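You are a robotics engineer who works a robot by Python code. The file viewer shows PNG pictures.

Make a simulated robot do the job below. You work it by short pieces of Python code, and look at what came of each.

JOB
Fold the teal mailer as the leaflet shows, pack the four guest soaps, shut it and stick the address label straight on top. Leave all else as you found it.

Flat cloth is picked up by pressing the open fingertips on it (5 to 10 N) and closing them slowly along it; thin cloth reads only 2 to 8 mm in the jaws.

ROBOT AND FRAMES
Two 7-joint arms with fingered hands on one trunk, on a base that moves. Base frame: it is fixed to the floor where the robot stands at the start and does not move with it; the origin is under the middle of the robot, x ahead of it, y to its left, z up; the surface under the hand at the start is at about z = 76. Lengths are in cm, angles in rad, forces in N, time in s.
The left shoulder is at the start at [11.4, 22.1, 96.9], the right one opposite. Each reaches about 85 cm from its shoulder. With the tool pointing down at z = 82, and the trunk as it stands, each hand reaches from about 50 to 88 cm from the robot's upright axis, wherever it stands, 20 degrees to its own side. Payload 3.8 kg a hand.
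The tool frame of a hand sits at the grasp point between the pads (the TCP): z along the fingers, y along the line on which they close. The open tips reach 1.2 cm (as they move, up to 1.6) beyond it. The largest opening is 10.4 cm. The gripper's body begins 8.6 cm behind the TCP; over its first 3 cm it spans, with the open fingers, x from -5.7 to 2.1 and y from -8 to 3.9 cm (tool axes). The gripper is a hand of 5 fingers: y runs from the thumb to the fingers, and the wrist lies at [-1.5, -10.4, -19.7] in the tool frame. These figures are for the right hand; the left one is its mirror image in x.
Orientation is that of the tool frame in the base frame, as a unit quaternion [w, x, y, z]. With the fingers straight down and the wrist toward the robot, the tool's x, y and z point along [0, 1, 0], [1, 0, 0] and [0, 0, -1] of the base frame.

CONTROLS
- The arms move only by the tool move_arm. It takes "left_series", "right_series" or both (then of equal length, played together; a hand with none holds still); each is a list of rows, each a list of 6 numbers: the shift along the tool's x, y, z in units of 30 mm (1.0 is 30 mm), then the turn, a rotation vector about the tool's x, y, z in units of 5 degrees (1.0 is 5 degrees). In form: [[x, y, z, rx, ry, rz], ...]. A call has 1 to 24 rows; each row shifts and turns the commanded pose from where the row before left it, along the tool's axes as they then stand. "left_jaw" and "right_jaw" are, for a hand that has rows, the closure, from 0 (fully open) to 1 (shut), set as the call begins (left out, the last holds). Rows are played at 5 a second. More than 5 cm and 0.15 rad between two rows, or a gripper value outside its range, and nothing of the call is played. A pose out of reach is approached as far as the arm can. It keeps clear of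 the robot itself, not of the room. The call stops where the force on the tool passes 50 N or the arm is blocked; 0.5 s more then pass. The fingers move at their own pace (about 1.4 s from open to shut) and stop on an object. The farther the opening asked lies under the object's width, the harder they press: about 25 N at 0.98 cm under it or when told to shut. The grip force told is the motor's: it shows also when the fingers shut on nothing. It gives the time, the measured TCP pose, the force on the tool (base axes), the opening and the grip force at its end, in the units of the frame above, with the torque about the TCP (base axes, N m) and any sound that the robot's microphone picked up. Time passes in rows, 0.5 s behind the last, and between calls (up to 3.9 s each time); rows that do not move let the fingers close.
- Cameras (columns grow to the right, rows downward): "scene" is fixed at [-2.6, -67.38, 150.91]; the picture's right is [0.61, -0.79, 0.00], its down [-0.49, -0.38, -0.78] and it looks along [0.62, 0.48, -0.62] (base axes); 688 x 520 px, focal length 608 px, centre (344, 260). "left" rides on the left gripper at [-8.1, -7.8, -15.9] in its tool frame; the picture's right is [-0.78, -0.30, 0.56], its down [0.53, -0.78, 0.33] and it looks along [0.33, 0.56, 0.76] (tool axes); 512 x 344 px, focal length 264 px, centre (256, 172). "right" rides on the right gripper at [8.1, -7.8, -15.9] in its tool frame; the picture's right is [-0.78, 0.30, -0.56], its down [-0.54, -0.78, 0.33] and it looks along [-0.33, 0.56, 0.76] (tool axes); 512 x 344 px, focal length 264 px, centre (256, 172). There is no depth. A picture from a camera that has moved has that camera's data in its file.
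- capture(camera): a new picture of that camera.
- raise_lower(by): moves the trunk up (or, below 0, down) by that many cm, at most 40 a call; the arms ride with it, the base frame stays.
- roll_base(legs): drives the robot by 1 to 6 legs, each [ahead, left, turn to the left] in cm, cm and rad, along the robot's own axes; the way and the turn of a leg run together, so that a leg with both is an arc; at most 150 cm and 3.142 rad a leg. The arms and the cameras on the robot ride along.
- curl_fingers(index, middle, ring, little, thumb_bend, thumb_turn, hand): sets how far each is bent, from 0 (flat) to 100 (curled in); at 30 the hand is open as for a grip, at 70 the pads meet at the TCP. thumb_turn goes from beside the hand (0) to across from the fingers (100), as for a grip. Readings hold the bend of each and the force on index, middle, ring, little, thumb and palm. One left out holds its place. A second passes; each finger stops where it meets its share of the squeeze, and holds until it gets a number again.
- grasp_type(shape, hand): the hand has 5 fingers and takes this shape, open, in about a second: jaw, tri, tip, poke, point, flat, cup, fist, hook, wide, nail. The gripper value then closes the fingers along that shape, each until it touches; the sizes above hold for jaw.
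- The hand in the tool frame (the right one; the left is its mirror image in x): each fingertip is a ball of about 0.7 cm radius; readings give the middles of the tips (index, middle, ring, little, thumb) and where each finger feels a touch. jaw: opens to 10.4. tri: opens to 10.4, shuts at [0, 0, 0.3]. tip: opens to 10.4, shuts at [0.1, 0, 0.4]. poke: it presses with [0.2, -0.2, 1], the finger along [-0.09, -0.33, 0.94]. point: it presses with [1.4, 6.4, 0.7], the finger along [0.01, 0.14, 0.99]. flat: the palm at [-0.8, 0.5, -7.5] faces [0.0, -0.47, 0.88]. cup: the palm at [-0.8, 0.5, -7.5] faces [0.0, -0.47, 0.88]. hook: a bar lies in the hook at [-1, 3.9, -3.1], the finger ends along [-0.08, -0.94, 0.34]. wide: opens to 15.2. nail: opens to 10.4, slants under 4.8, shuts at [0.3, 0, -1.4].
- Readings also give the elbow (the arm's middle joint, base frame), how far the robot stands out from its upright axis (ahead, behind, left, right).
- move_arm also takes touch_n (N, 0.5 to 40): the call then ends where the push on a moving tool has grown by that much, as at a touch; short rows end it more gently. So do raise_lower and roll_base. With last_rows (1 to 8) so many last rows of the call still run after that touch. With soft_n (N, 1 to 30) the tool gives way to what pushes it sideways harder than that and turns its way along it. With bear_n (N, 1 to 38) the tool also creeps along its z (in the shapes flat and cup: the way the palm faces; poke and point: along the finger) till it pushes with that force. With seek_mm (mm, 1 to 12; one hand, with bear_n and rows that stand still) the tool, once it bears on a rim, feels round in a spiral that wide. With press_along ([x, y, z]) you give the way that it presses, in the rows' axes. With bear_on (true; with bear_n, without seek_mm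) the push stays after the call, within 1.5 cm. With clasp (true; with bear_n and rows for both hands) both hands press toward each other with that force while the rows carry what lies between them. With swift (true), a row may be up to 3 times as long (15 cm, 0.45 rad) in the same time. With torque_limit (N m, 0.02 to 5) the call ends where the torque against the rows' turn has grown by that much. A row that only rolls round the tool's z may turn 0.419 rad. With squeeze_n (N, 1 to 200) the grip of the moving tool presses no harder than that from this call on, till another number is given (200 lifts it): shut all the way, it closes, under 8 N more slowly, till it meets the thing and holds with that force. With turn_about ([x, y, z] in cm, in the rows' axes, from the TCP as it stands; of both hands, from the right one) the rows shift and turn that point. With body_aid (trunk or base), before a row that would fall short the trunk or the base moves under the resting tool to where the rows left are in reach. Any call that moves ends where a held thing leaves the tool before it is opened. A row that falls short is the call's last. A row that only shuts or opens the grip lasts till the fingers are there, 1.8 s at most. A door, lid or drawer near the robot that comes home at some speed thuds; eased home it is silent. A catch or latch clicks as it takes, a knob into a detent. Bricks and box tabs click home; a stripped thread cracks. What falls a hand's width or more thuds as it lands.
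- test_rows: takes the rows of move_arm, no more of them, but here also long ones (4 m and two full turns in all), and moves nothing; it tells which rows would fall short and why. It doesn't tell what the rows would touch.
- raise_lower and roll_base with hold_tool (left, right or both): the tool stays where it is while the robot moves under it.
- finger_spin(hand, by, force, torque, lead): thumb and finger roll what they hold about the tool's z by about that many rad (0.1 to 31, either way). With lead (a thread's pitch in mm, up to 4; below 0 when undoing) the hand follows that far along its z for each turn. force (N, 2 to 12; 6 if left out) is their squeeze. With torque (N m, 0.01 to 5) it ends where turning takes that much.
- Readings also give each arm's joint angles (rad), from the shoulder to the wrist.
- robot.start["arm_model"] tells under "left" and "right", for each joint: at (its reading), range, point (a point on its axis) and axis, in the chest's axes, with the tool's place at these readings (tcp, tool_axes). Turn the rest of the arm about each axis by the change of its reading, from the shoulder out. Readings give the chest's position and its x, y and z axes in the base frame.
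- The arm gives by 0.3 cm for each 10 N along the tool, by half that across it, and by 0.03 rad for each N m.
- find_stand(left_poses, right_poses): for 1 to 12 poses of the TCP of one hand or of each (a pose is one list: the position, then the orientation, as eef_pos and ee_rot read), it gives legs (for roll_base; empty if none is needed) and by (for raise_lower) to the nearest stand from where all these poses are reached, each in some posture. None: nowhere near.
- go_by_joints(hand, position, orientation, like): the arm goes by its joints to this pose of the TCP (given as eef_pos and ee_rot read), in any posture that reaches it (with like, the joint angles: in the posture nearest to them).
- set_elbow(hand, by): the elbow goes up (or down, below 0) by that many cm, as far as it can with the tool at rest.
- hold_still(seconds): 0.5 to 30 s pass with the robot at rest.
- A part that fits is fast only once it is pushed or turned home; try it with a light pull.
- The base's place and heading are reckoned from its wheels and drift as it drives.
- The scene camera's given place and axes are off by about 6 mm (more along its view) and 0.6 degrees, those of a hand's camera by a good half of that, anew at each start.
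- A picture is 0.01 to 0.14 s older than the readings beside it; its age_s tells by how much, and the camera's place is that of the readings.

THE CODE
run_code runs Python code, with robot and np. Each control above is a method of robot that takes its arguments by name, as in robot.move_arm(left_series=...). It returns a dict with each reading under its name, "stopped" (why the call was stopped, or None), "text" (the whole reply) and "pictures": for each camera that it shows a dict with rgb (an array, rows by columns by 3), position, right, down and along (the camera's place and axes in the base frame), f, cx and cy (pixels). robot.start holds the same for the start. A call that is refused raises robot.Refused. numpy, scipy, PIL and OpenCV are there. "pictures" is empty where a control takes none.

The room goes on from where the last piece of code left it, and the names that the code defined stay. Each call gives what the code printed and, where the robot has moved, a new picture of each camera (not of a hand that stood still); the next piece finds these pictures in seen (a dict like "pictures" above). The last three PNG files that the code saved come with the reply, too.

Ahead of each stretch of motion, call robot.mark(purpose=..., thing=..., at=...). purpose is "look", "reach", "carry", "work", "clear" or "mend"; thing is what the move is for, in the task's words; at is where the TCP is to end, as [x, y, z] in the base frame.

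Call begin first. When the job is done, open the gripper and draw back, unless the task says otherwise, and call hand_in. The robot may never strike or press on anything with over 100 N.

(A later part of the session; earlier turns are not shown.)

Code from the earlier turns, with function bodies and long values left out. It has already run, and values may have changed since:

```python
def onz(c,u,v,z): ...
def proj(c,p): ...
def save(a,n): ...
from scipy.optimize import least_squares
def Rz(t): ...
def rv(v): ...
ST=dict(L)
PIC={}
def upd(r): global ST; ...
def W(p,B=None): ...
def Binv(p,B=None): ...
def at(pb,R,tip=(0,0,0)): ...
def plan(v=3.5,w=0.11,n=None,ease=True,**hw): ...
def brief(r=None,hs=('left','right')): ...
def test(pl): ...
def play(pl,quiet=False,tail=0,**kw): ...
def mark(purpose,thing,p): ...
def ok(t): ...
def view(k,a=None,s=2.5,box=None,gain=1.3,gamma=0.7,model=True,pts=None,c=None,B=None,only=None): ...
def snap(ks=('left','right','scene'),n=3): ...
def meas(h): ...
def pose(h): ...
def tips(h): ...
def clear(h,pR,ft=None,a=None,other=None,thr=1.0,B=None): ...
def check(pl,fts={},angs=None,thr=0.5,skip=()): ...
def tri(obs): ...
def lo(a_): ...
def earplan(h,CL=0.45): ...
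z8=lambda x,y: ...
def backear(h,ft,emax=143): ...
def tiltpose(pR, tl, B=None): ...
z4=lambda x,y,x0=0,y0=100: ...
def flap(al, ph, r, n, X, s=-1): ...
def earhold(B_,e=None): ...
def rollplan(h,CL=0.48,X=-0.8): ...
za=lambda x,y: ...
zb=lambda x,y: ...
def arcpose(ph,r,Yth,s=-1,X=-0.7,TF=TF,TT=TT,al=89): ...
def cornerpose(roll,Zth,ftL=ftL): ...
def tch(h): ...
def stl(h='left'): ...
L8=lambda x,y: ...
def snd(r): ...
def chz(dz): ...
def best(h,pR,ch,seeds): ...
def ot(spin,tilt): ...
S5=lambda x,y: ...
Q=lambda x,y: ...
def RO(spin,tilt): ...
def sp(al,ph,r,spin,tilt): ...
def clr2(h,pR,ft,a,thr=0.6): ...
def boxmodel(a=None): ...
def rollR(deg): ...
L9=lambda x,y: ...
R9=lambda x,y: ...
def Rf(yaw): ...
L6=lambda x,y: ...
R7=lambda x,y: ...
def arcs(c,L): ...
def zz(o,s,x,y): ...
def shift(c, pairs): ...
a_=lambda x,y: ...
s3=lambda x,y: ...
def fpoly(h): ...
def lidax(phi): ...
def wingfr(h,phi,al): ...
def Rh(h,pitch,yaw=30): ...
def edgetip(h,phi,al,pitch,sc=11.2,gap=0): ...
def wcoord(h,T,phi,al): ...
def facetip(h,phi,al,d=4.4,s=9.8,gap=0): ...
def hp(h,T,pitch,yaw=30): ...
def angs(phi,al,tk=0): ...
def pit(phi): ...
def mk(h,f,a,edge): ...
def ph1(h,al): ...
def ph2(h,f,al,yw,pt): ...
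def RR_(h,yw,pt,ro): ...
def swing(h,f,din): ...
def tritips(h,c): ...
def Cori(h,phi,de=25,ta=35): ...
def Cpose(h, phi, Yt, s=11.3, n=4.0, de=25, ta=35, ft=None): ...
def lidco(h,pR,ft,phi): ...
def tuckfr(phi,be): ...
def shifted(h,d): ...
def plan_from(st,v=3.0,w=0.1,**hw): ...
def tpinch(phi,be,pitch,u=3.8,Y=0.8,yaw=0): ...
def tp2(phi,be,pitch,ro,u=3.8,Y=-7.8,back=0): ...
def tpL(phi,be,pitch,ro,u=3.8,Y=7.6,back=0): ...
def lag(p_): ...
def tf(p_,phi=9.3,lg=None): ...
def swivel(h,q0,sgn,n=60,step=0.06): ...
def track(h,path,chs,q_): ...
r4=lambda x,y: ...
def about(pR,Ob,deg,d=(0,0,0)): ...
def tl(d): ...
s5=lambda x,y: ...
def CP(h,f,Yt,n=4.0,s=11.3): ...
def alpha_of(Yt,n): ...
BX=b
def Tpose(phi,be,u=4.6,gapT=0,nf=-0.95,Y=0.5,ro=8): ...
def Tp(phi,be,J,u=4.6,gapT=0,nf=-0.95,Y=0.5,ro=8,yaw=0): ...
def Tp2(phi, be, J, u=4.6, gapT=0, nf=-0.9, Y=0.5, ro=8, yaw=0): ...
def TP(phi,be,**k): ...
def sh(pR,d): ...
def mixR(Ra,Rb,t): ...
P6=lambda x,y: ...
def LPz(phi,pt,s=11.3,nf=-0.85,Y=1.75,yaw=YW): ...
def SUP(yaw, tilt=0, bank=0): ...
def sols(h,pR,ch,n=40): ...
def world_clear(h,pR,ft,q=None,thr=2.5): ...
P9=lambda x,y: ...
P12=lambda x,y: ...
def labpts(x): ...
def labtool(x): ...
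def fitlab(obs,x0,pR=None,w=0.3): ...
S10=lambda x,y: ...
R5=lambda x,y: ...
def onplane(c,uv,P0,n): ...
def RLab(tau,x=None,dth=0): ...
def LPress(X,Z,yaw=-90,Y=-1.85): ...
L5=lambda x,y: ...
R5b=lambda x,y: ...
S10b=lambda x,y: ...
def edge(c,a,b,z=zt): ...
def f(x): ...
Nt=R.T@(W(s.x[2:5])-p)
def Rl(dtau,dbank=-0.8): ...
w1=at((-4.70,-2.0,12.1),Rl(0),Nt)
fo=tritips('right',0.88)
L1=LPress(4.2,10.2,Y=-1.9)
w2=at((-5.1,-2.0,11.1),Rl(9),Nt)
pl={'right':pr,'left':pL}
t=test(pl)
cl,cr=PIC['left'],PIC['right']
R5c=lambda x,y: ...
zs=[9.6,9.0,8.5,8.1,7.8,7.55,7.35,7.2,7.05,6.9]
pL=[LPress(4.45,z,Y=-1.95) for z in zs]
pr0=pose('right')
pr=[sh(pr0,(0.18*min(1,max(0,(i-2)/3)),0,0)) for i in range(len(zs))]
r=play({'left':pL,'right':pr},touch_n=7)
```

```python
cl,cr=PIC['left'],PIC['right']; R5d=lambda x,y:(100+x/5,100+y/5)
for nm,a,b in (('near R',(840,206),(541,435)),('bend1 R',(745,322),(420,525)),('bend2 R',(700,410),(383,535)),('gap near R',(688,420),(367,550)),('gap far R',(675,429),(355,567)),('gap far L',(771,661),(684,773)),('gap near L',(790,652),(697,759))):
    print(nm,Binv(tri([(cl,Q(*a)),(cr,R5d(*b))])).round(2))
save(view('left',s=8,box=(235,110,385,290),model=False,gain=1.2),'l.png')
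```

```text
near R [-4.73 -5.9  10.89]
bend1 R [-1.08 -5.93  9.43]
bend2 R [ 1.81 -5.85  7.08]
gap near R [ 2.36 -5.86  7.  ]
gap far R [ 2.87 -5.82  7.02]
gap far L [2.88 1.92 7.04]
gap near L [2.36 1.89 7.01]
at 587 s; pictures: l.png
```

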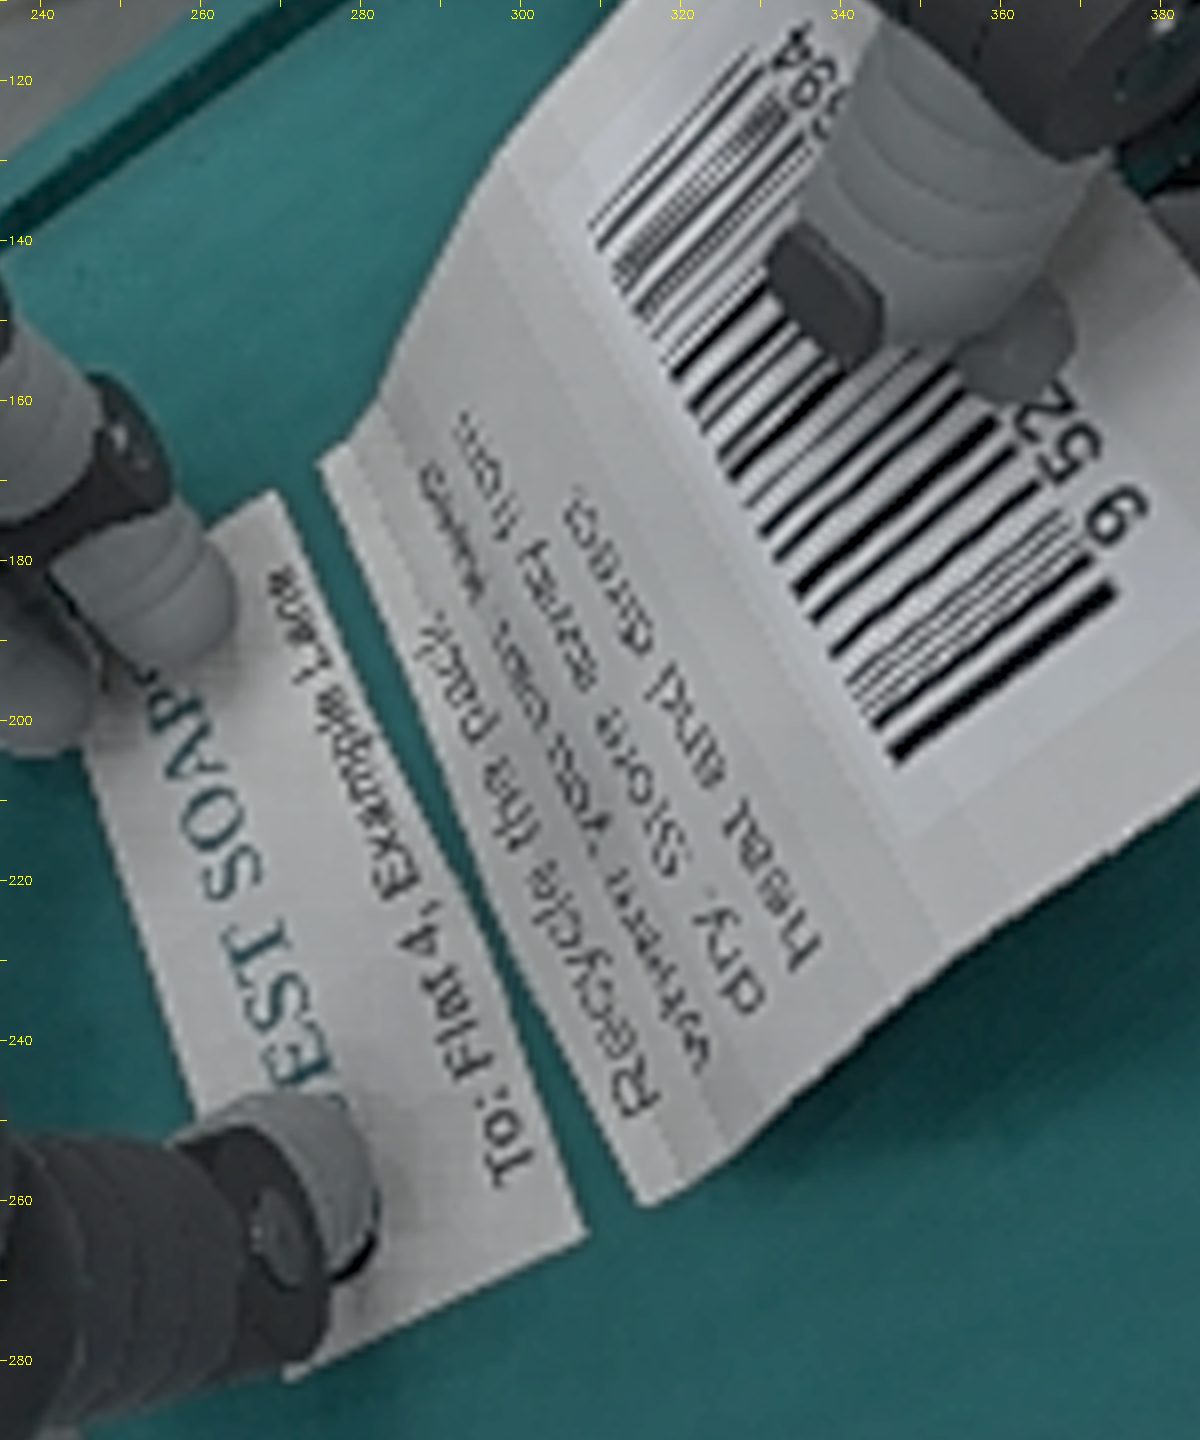

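```python
r=upd(robot.move_arm(left_series=[[0.]*6]*3,bear_n=7,bear_on=True)); brief(r,('left',)); print(tch('left'))
pr0=pose('right'); zt_=pr0[1][:,2]
path=[(pr0[0]+[0,0,0.1],pr0[1]),(pr0[0]+[0,0,0.2]-0.2*zt_,pr0[1]),(pr0[0]+[0,0,0.25]-0.8*zt_,pr0[1]),(pr0[0]+[0,0,0.25]-1.6*zt_,pr0[1]),(pr0[0]+[0,0,0.25]-2.5*zt_,pr0[1]),(pr0[0]+[0,-0.3,0.4]-3.4*zt_,pr0[1])]
pl={'right':path}; check(pl,{'right':fo},None,1.0); t=test(pl)
if ok(t):
    mark('clear','address label',path[-1][0])
    r=play(pl,right_jaw=0.87); brief(None,('left',))
    snap()
    save(view('left',model=False),'l.png'); save(view('right',s=5,box=(100,100,330,320),model=False),'r.png')
```

```text
t 588.0 stopped: None
  left B [ 4.62 -2.13  8.15] F [-1.0, -0.2, 7.1] T [0.09, 0.02, 0.01] gap 4.0 ff [1.1, 1.2, 0.0, 0.1, 5.2, 0.1] q [-0.82, 2.44, 0.65, 1.85, -0.5, 0.57, 1.94]
   ['left_mean force: [-0.15, -0.21, 5.85]', 'left_still pressing with: 7', 'left_touch: [[-0.79, 2.89, 1.16], [0.91, 2.5, 1.17], -, -, [-0.47, -3.07, 1.25]]', 'right_mean force: [1.27, 0.15, -1.21]', 'right_touch: [[0.8, -0.1, 0.32], [-0.91, -0.27, 0.42], -, -, [-0.16, -0.17, 0.33]]', "left joints allow a turn about the tool's z of: [0.873, -0.349]", 'stops so far: 1, the hardest at 52 N']
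[[3.82, -5.03, 7.2], [5.52, -4.63, 7.2], None, None, [4.13, 0.93, 7.1]]
check right {'f1-F': (0.4, 0), 'f1-lid': (0.6, 0), 'f0-F': (0.7, 0), 'f1-tuck': (0.7, 0), 'f0-lid': (0.8, 0), 'f1t-lid': (0.9, 0), 'f0-tuck': (0.9, 0)}
test 6 rows: every row is in reach
right fingertips at the last pose, as now bent (base frame): [[35.4, 8.1, 88.4], [35.4, 9.8, 88.4], [29.2, 11.1, 91.9], [28.7, 12.2, 92.1], [35.8, 9.0, 89.4]]
t 590.6 stopped: None
  right B [-7.18 -2.27 12.62] F [-0.2, -0.8, -0.3] T [0.01, 0.0, -0.02] gap 1.42 ff [0.1, 0.7, 0.0, 0.1, 0.0, 0.0] q [1.8, 0.0, -1.73, 2.09, 1.13, -1.67, -1.14]
   ['left_still pressing with: 7', 'left_touch: [-, -, -, -, [-0.29, -3.11, 1.1]]', 'right_touch: [-, [-0.84, 0.72, 0.45], -, -, -]', "right joints allow a turn about the tool's z of: [4.014, -1.047]", 'stops so far: 1, the hardest at 52 N']
t 590.6 stopped: None
  left B [ 4.56 -2.15  8.14] F [0.3, 0.5, 6.8] T [0.2, 0.04, 0.0] gap 4.07 ff [0.1, 0.1, 0.0, 0.0, 6.4, 0.1] q [-0.82, 2.44, 0.65, 1.85, -0.5, 0.57, 1.94]
at 591 s; pictures: scene, right, l.png, r.png
```

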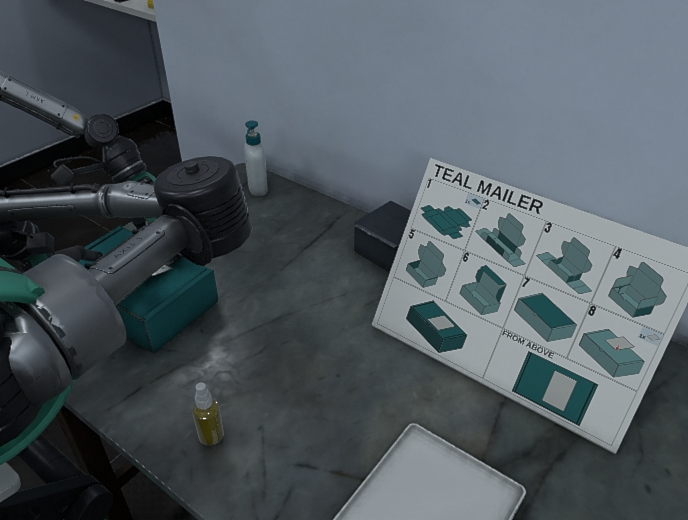

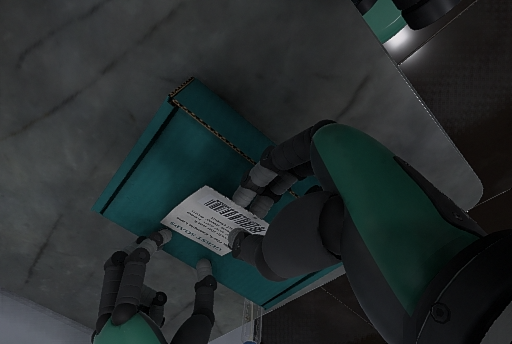

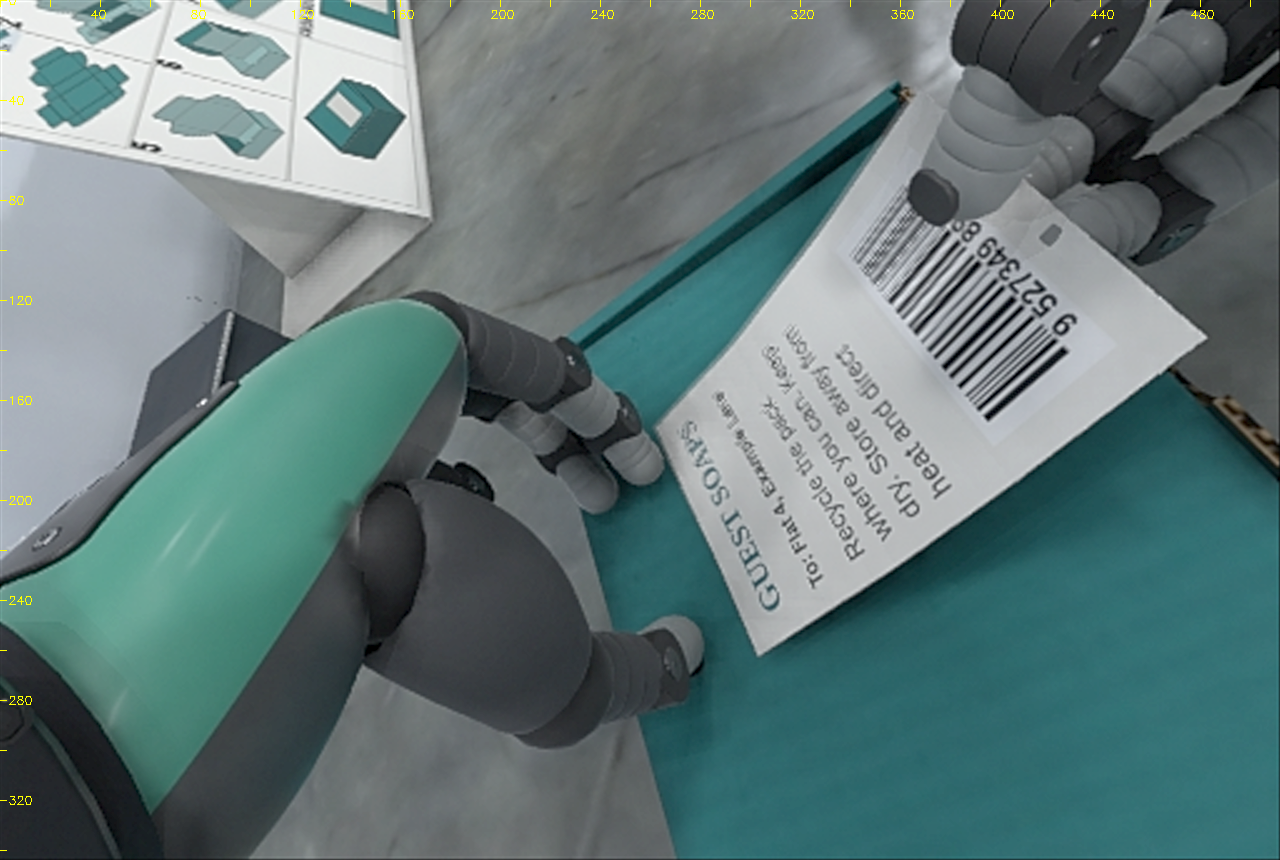

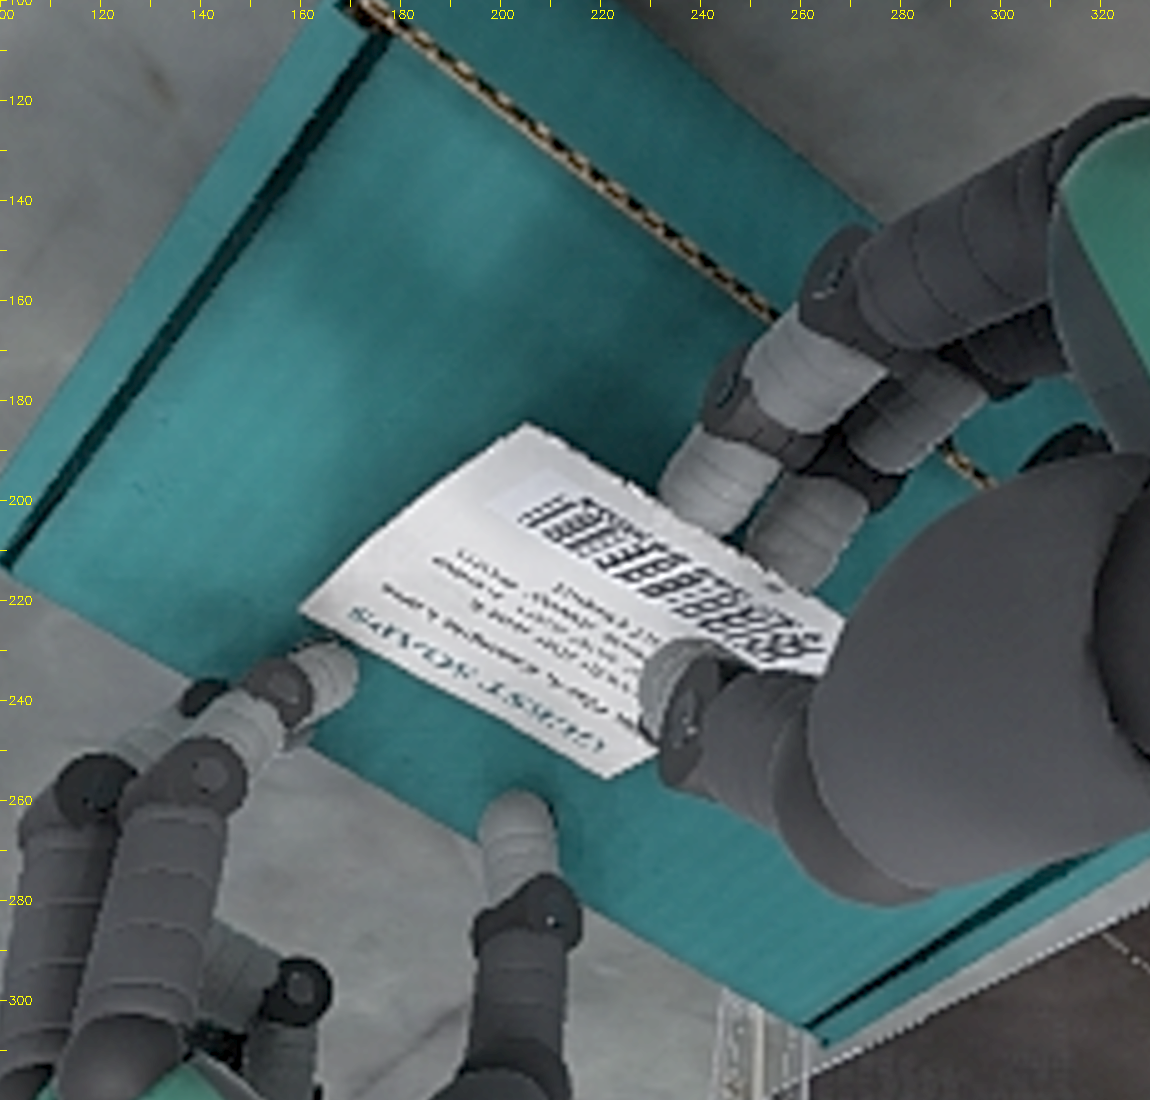

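```python
r=upd(robot.hold_still(seconds=1.0)); brief(r); print(ST['right_fingertips'],ST['right_gripper_force'],ST['right_bend'])
snap(); cl,cr,cs=PIC['left'],PIC['right'],PIC['scene']
nr=Binv(tri([(cl,Q(917,90)),(cr,R5d(527,422))])); fr=Binv(tri([(cl,Q(656,426)),(cr,R5d(298,608))])); fl=Binv(tri([(cl,Q(758,657)),(cr,R5d(608,779))]))
print(nr,fr,fl); p,R=meas('right'); print('near right in tool',R.T@(W(nr)-p))
print('near edge',edge(cl,Q(917,90),Q(1209,337),76.28+nr[2]))
print('hinge L',edge(cl,Q(585,520),Q(677,858),76.28+7.3)); print('hinge R',edge(cr,R5d(10,572),R5d(805,1030),76.28+7.3))
save(view('left',s=7,box=(340,0,512,160),model=False,gain=1.2),'l.png'); save(view('right',model=False),'r.png')
```

```text
t 592.0 stopped: None
  left B [ 4.59 -2.17  8.16] F [0.7, -0.2, 5.9] T [0.0, -0.07, -0.03] gap 4.03 ff [0.1, 3.7, 0.0, 0.1, 2.6, 0.0] q [-0.82, 2.44, 0.65, 1.85, -0.5, 0.56, 1.93]
  right B [-7.17 -2.28 12.6 ] F [0.7, 0.1, -1.7] T [-0.01, 0.0, 0.0] gap 1.52 ff [0.1, 0.7, 0.0, 0.1, 0.0, 0.0] q [1.8, 0.0, -1.73, 2.09, 1.13, -1.67, -1.14]
   ['left_mean force: [0.38, -0.43, 6.27]', 'left_still pressing with: 7', 'left_touch: [-, [1.24, 2.51, 1.2], -, -, [-0.45, -3.3, 1.24]]', 'right_mean force: [0.2, 0.03, 0.0]', 'right_touch: [-, [-0.87, 0.84, 0.38], -, -, -]', 'stops so far: 1, the hardest at 52 N']
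[[0.9, 1.39, 0.51], [-0.79, 1.37, 0.26], [-2.51, -0.75, -5.54], [-3.61, -0.78, -6.26], [0.03, -1.52, 0.35]] 0.1 [65.0, 65.0, 95.0, 96.0, 64.0, 100.0]
[-7.28 -6.28 12.19] [ 3.27 -6.14  7.49] [3.08 1.66 7.26]
near right in tool [3.97 0.65 0.13]
near edge (array([-7.26, -6.32, 12.19]), array([-7.53,  1.59, 12.19]), np.float64(1.95))
hinge L (array([ 7.03, -4.76,  7.3 ]), array([7.16, 5.14, 7.3 ]), np.float64(-0.76))
hinge R (array([  6.81, -11.06,   7.3 ]), array([ 7.04, 10.95,  7.3 ]), np.float64(-0.59))
at 592 s; pictures: scene, l.png, r.png
```

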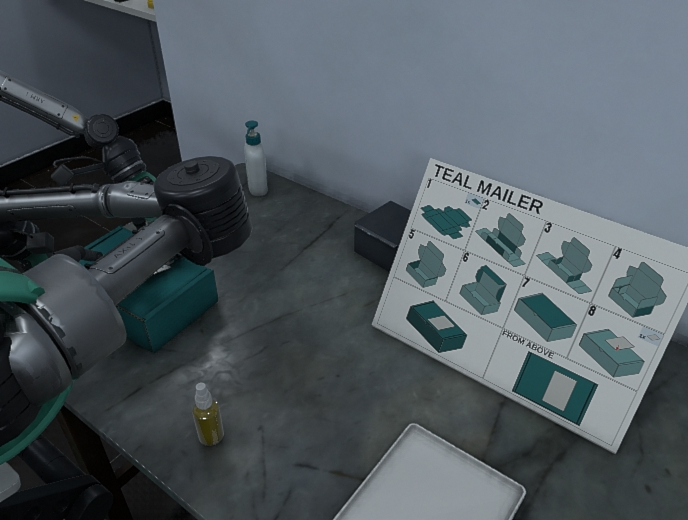

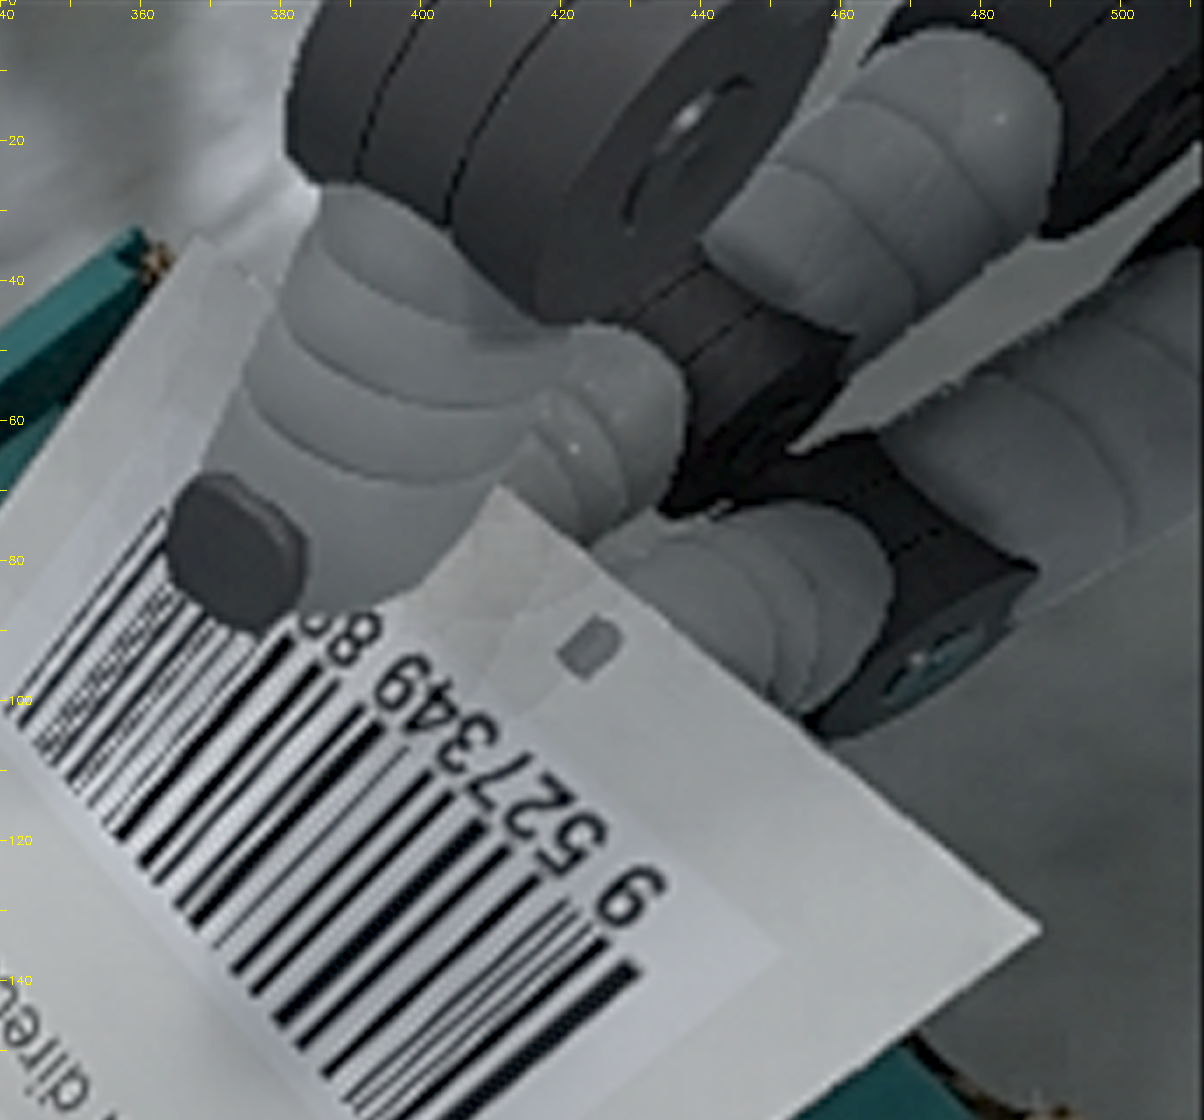

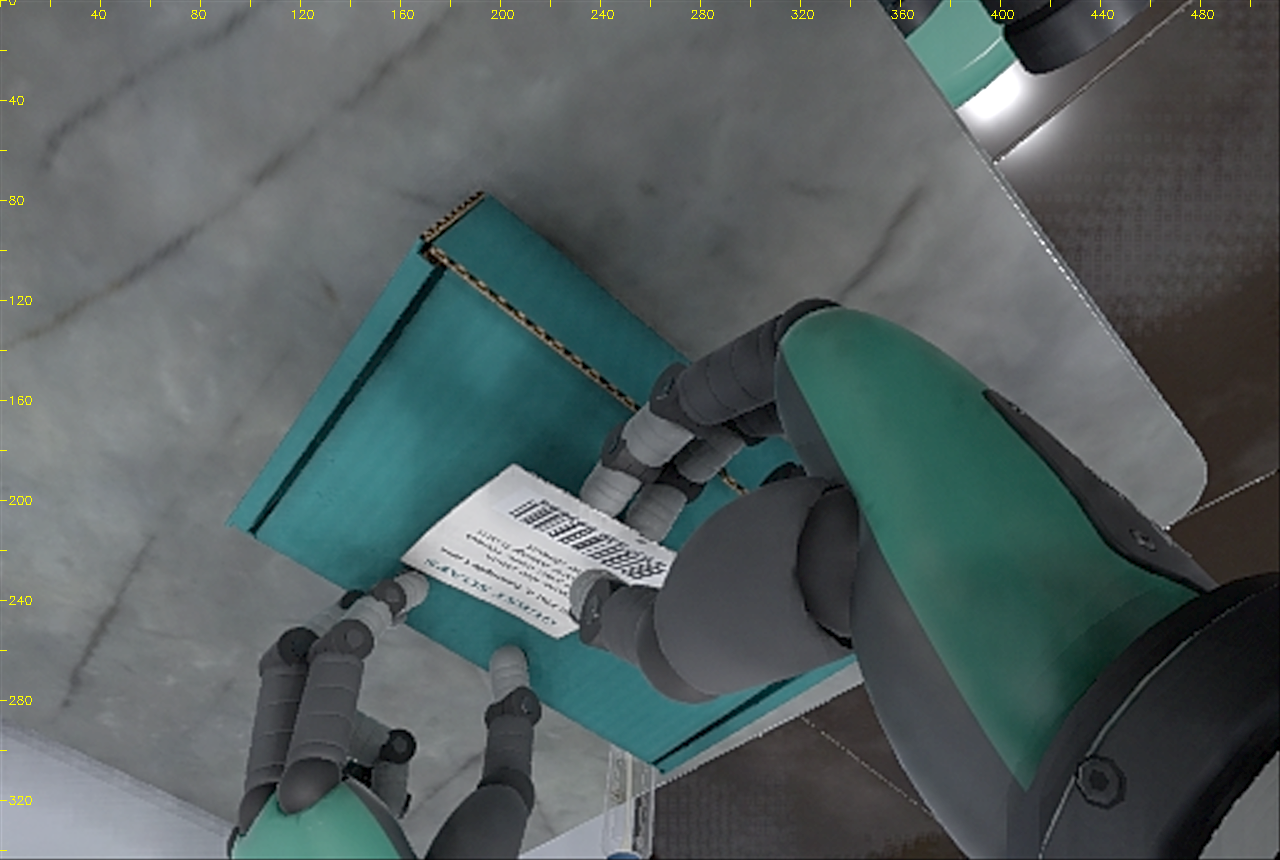

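```python
def boxfit(hinge,front,strip):
    # each: list of (cam,px); hinge line X=7.62 Z=7.3 ; front top X=-7.65 Z=7.35 ; right strip outer Y=-12.0 Z=7.48
    r=[]
    A=[];b=[]
    for c,uv in hinge: P=Binv(onz(c,*uv,76.28+7.4)); A.append([1,0,-P[1]]); b.append(P[0]-7.65)
    for c,uv in front: P=Binv(onz(c,*uv,76.28+7.35)); A.append([1,0,-P[1]]); b.append(P[0]+7.65)
    for c,uv in strip: P=Binv(onz(c,*uv,76.28+7.48)); A.append([0,1,P[0]]); b.append(P[1]+11.95)
    x,*_=np.linalg.lstsq(np.array(A),np.array(b),rcond=None); print('dX dY dth',x[:2].round(2),np.degrees(x[2]).round(2),(np.array(A)@x-b).round(2))
    return dict(c=W([x[0],x[1],0]),th=BX['th']+x[2])
b2=boxfit([(cl,Q(585,520)),(cl,Q(677,858)),(cr,R5d(10,572)),(cr,R5d(805,1030))],[(cr,Q(436,249)),(cr,Q(640,410)),(cr,Q(745,490)),(cl,Q(1278,452)),(cl,Q(905,92))],[(cr,Q(420,240)),(cr,Q(227,523)),(cl,Q(897,81)),(cl,Q(568,334))])
BX['c']=b2['c']; BX['th']=b2['th']; print(BX)
mark('mend','address label',pose('right')[0]+[0.25,0,-0.1])
pr0=pose('right'); zt_=pr0[1][:,2]
r=play({'right':[(pr0[0]+0.15*zt_,pr0[1]),(pr0[0]+0.3*zt_+0.3*pr0[1][:,1],pr0[1])]},tail=7,right_jaw=1.0,squeeze_n=5); print(ST['right_fingertips'],ST['right_gripper_force'])
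snap(('left','right'))
save(view('left',model=False),'l.png'); save(view('right',s=5,box=(100,100,330,320),model=False),'r.png')
```

```text
dX dY dth [-0.83 -0.15] -0.69 [-0.2  -0.22  0.    0.04  0.12  0.11  0.2   0.06 -0.1   0.04  0.02 -0.06 -0.01]
{'c': array([41.41, 11.51, 76.28]), 'th': np.float64(0.0538127637587667)}
t 594.4 stopped: None
  right B [-6.19 -2.3  12.1 ] F [-0.3, -0.1, 0.0] T [0.02, 0.01, 0.02] gap 0.04 ff [1.1, 0.5, 0.0, 0.1, 2.2, 0.0] q [1.79, 0.0, -1.74, 2.09, 1.12, -1.66, -1.14]
   ['left_mean force: [0.24, -0.55, 6.77]', 'left_still pressing with: 7', 'left_touch: [-, [1.3, 2.51, 1.24], -, -, [-0.42, -3.05, 1.16]]', 'right_mean force: [-0.14, 0.19, 0.23]', 'right_touch: [[0.71, 0.01, 0.42], [-1.08, 0.53, 0.27], -, -, [0.24, 0.08, 0.3]]', "right joints allow a turn about the tool's z of: [4.363, -1.047]", 'stops so far: 1, the hardest at 52 N']
[[0.76, 0.59, 0.46], [-0.93, 1.25, 0.3], [-2.48, -0.64, -6.09], [-3.62, -0.68, -6.66], [-0.04, -0.54, 0.33]] 3.5
at 594 s; pictures: scene, right, l.png, r.png
```

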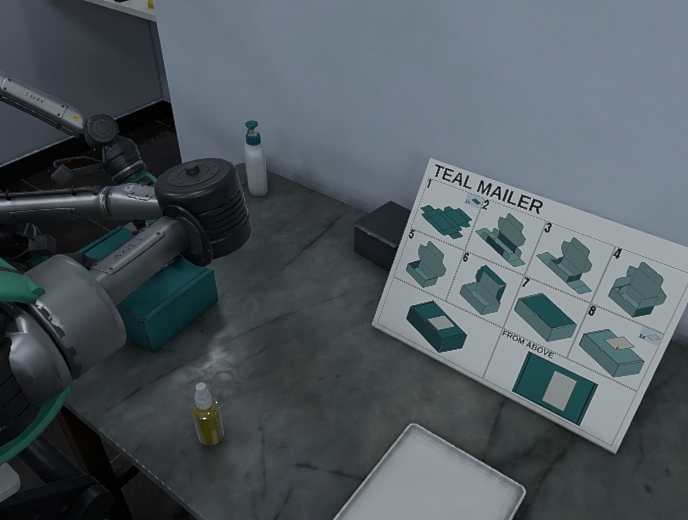

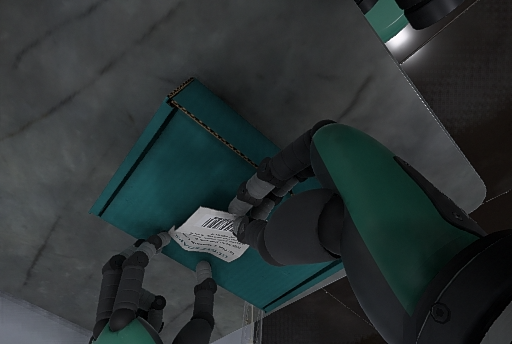

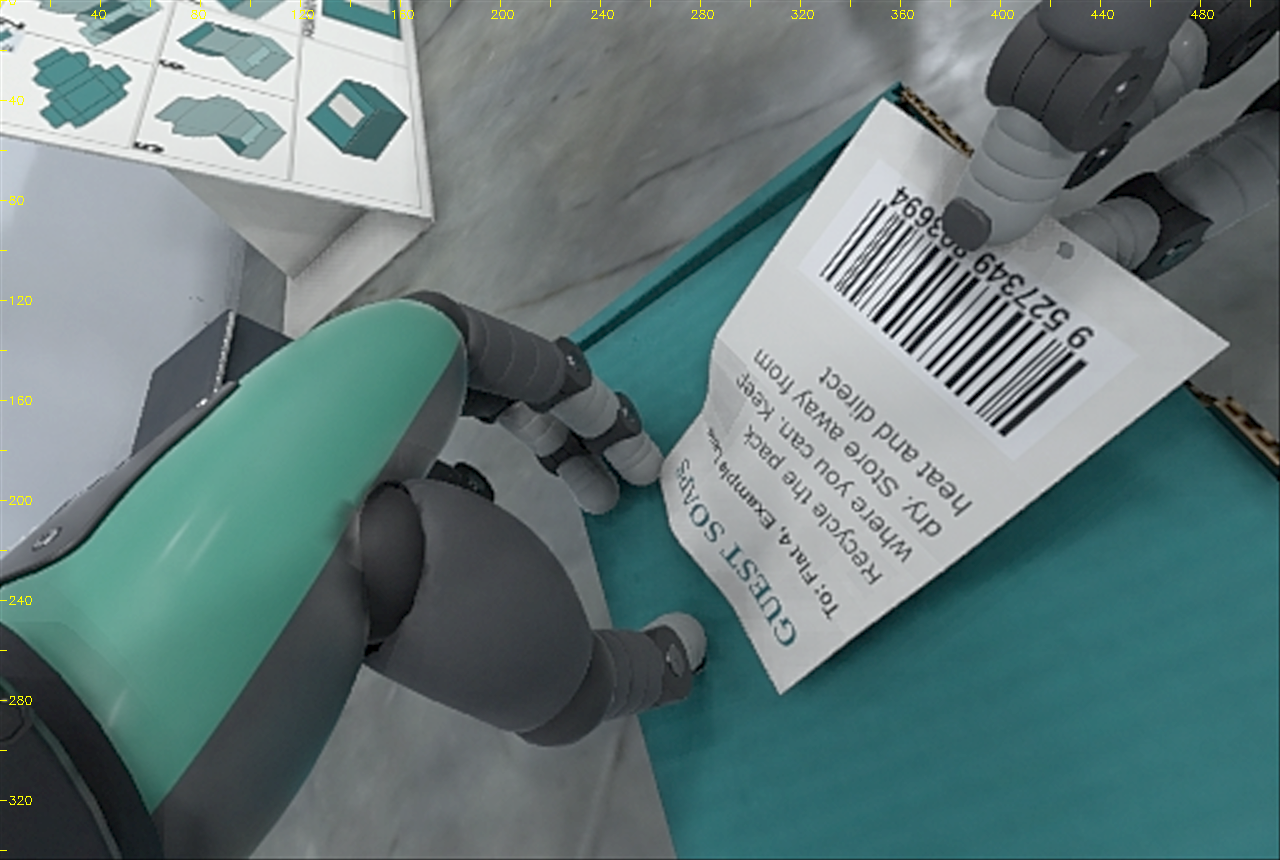

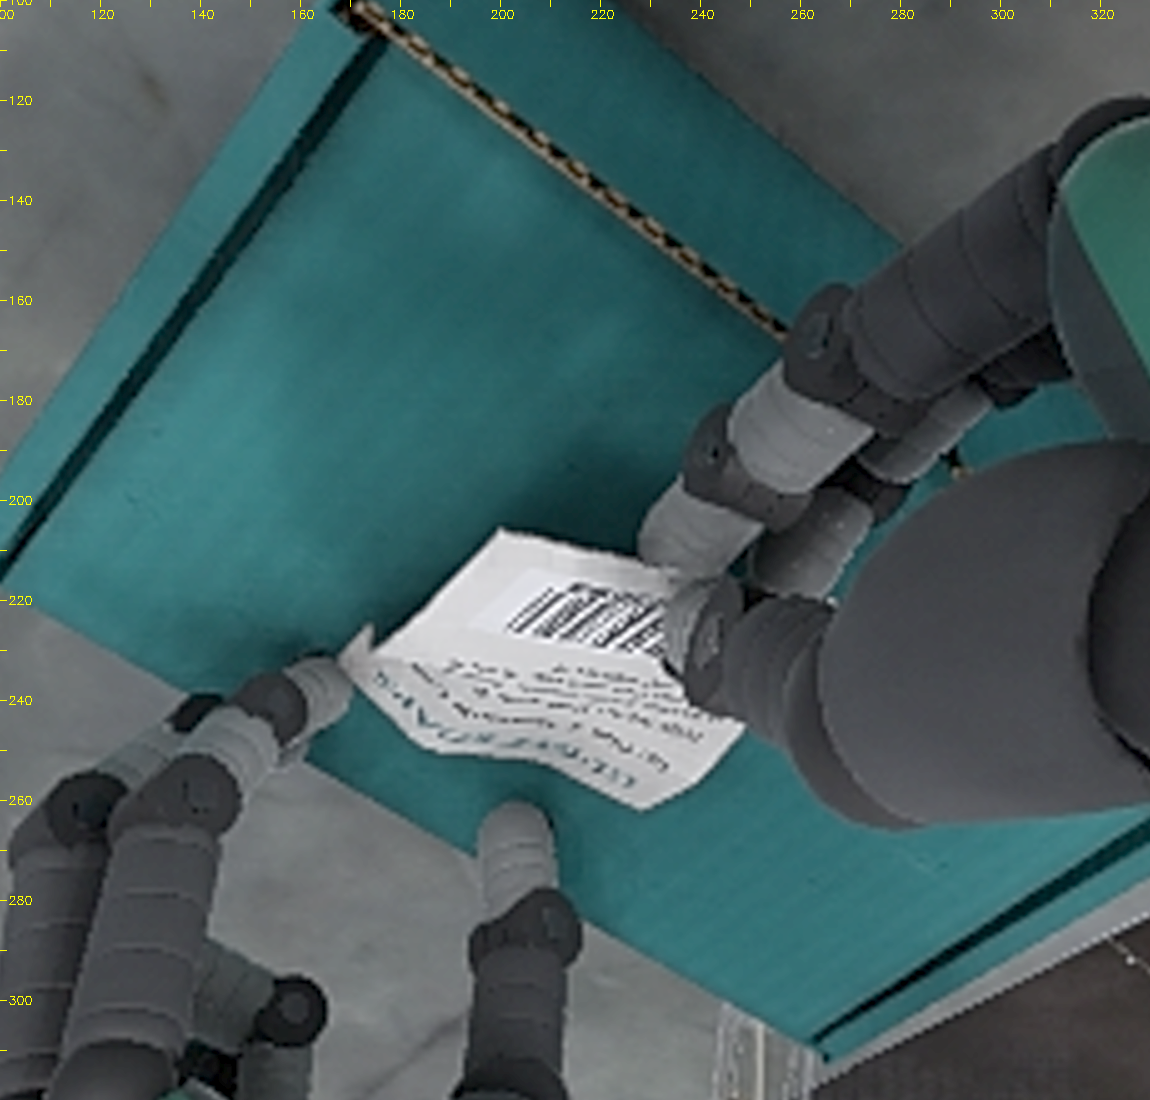

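```python
plf=pose('left'); pr0=pose('right')
pL=[sh(plf,(0.2,0,0.5)),sh(plf,(0.7,0,1.1)),sh(plf,(1.3,0,2.0)),sh(plf,(1.6,0,3.2)),sh(plf,(1.6,0,4.4)),sh(plf,(1.6,0,5.2)),sh(plf,(1.6,0,5.5))]
pr=[about(pr0,Binv(pr0[0]),d,(x,0,z)) for d,x,z in ((0,0,0),(0.5,-0.05,0.1),(1.5,-0.1,0.3),(3,-0.1,0.6),(5,0,0.9),(7,0.1,1.15),(8,0.15,1.3))]
print([np.degrees(np.arcsin(-x[1][2,2])).round(1) for x in pr])
pl={'left':pL,'right':pr}; t=test(pl)
if ok(t):
    mark('mend','address label',pr[-1][0])
    r=play(pl); print(ST['right_fingertips'],ST['right_gripper_force'])
    snap()
    save(view('left',model=False),'l.png'); save(view('right',s=5,box=(100,100,330,320),model=False),'r.png')
```

```text
[np.float64(25.8), np.float64(25.3), np.float64(24.3), np.float64(22.8), np.float64(20.8), np.float64(18.8), np.float64(17.8)]
test 7 rows: every row is in reach
left fingertips at the last pose, as now bent (base frame): [[47.8, 7.3, 89.4], [49.6, 7.4, 89.4], [51.0, 10.9, 95.3], [52.1, 11.1, 96.0], [48.4, 12.8, 89.5]]
right fingertips at the last pose, as now bent (base frame): [[35.8, 8.0, 89.0], [35.4, 9.7, 88.4], [29.7, 11.1, 92.0], [29.1, 12.1, 92.2], [35.9, 8.9, 90.1]]
t 596.4 stopped: None
  left B [ 7.1  -1.83 13.67] F [-0.3, -0.5, 0.8] T [-0.03, -0.02, -0.01] gap 3.98 ff [0.1, 0.0, 0.1, 0.0, 0.0, 0.1] q [-0.73, 2.45, 0.68, 1.8, -0.45, 0.69, 1.96]
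  right B [-6.02 -2.37 13.31] F [0.2, -0.1, -0.3] T [-0.01, -0.01, 0.01] gap 0.01 ff [1.2, 0.7, 0.0, 0.0, 2.2, 0.0] q [1.77, -0.03, -1.75, 2.12, 0.99, -1.76, -1.09]
   ['right_touch: [[0.74, -0.01, 0.44], [-1.12, 0.55, 0.32], -, -, [0.17, 0.08, 0.29]]', "left joints allow a turn about the tool's z of: [0.873, -0.524]", "right joints allow a turn about the tool's z of: [4.363, -0.873]", 'stops so far: 1, the hardest at 52 N']
[[0.94, 0.47, 0.37], [-0.85, 1.08, 0.26], [-2.48, -0.64, -6.09], [-3.7, -0.76, -6.69], [-0.04, -0.54, 0.33]] 3.6
at 596 s; pictures: scene, right, left, l.png, r.png
```

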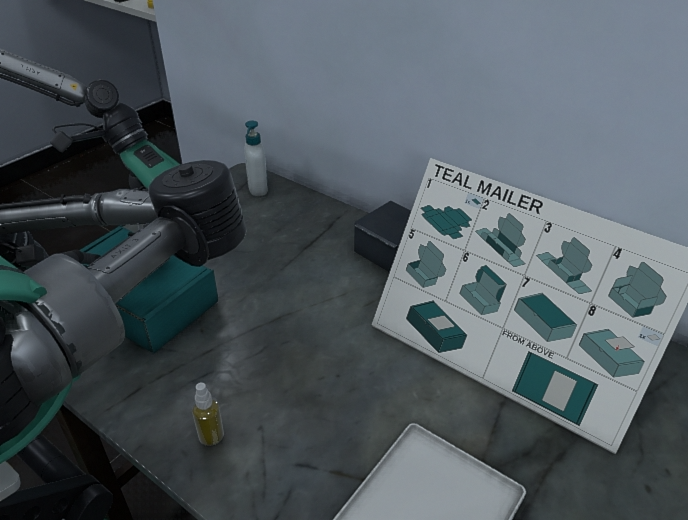

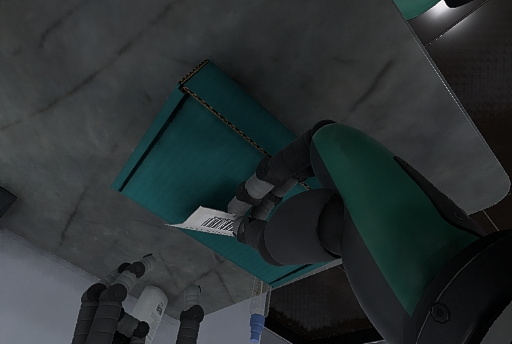

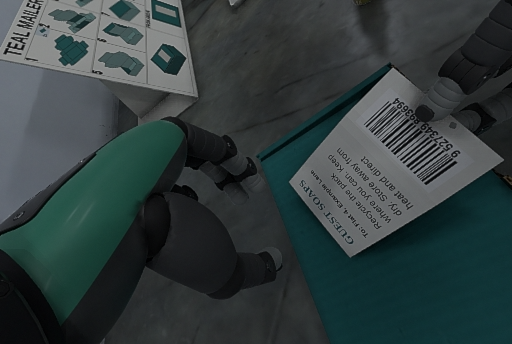

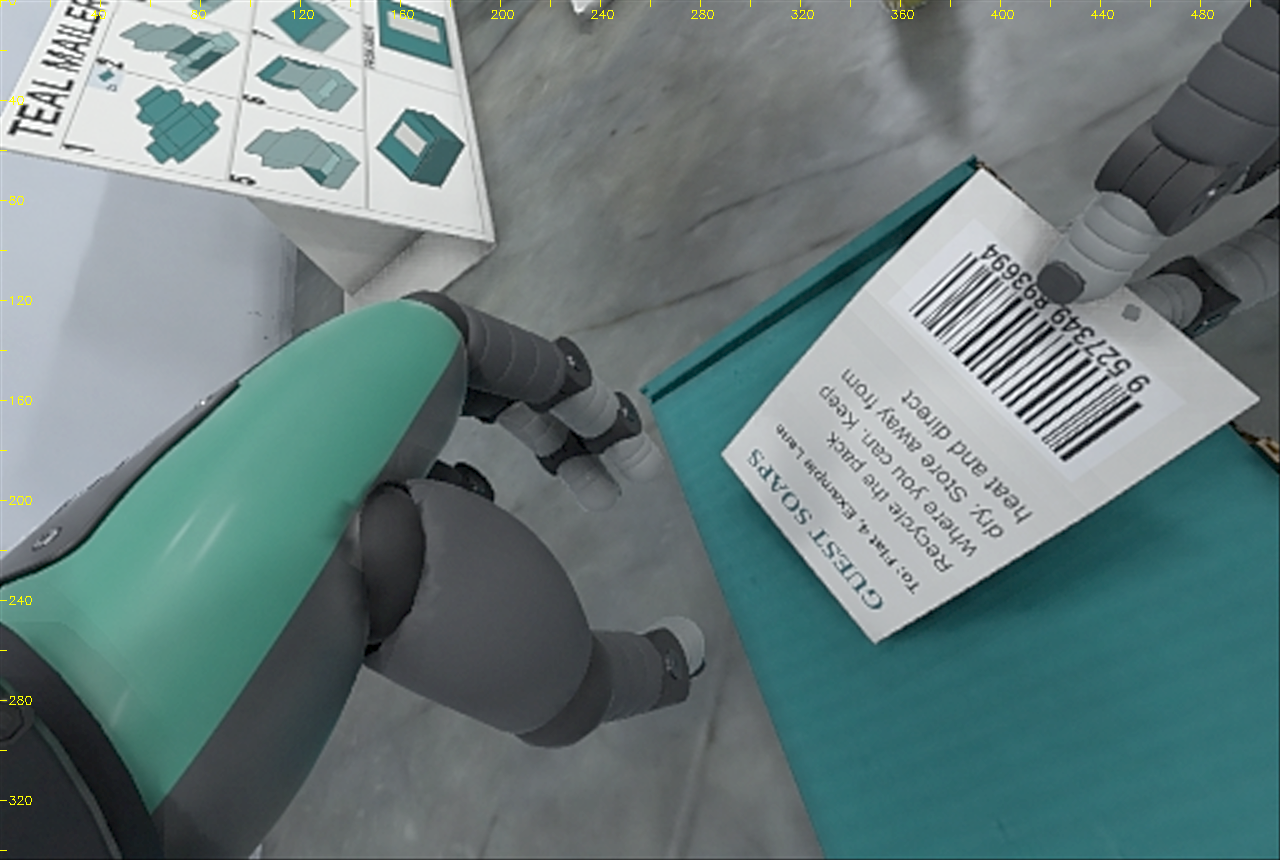

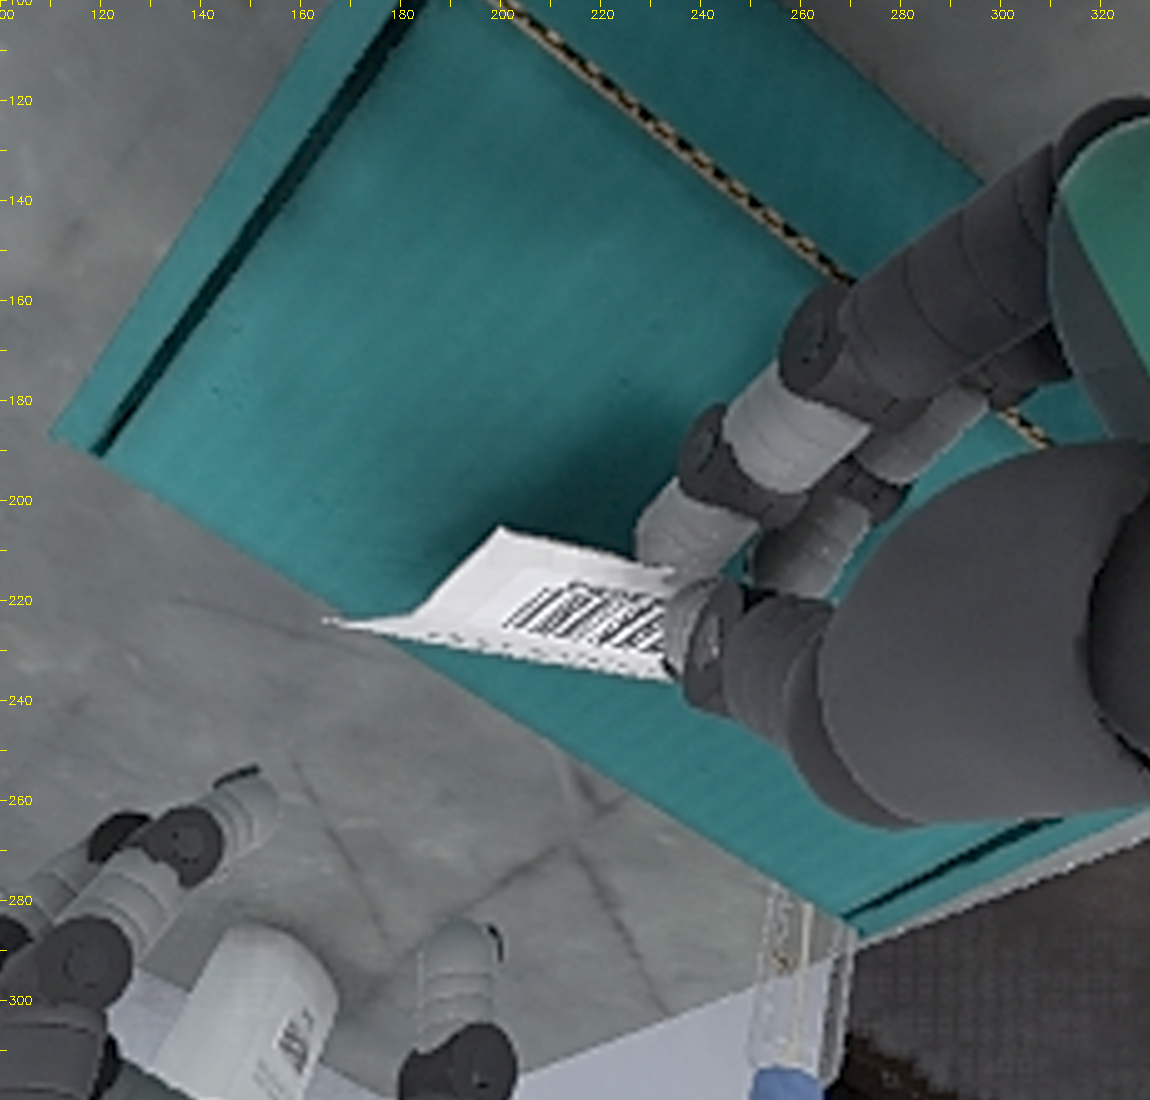

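```python
cl,cr=PIC['left'],PIC['right']
def labpose(O,x0=(0,0,-4.6,-1.85,13.4,10.4,-4.6)):
    def f(x):
        Rm=Rz(x[0])@rv([x[1],0,0]); N=x[2:5]; F=N+Rm@[x[5],0,x[6]]; c_=Rm@[0,7.81/2,0]
        P={'nl':N+c_,'nr':N-c_,'fl':F+c_,'fr':F-c_}
        return np.concatenate([proj(c,W(P[k]))-np.array(uv) for c,k,uv in O])
    s=least_squares(f,x0); x=s.x; Rm=Rz(x[0])@rv([x[1],0,0])
    print('yaw,bank',np.degrees(x[:2]).round(2),'near',x[2:5].round(2),'chord',x[5:].round(2),'far',(x[2:5]+Rm@[x[5],0,x[6]]).round(2),'res',f(x).round(1)); return x
xp=labpose([(cl,'nr',Q(984,169)),(cl,'nl',Q(1260,399)),(cl,'fr',Q(721,456)),(cl,'fl',Q(877,644)),(cr,'nr',R5d(500,526)),(cr,'fr',R5d(320,621))])
print(Binv(tri([(cl,Q(984,169)),(cr,R5d(500,526))])),Binv(tri([(cl,Q(721,456)),(cr,R5d(320,621))])),Binv(tri([(cl,Q(868,283)),(cr,R5d(414,614))])))
print('hinge L',edge(cl,Q(652,402),Q(826,858),76.28+7.4),'strip L',edge(cl,Q(973,155),Q(641,390))); print('hinge R',edge(cr,R5d(95,456),R5d(843,919),76.28+7.4),'strip R',edge(cr,R5d(333,0),R5d(50,430)))
```

```text
yaw,bank [ 11.25 -20.34] near [-6.24 -2.1  12.9 ] chord [10.42 -4.9 ] far [ 4.31 -1.74  8.31] res [-1.2 -0.2  0.8  0.5 -0.5 -0.1  0.1 -0.3  0.5 -0.5 -0.2 -0.1]
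[-5.53 -5.67 14.28] [ 4.99 -5.31  9.68] [-1.94 -5.3  13.5 ]
hinge L (array([  7.59, -10.7 ,   7.4 ]), array([7.65, 6.63, 7.4 ]), np.float64(-0.2)) strip L (array([ -7.63, -11.7 ,   7.48]), array([  7.84, -11.54,   7.48]), np.float64(0.6))
hinge R (array([  7.47, -10.86,   7.4 ]), array([ 7.37, 11.05,  7.4 ]), np.float64(0.27)) strip R (array([ -5.89, -11.91,   7.48]), array([  7.42, -11.89,   7.48]), np.float64(0.08))
at 596 s; pictures: none, as the robot has not moved
```

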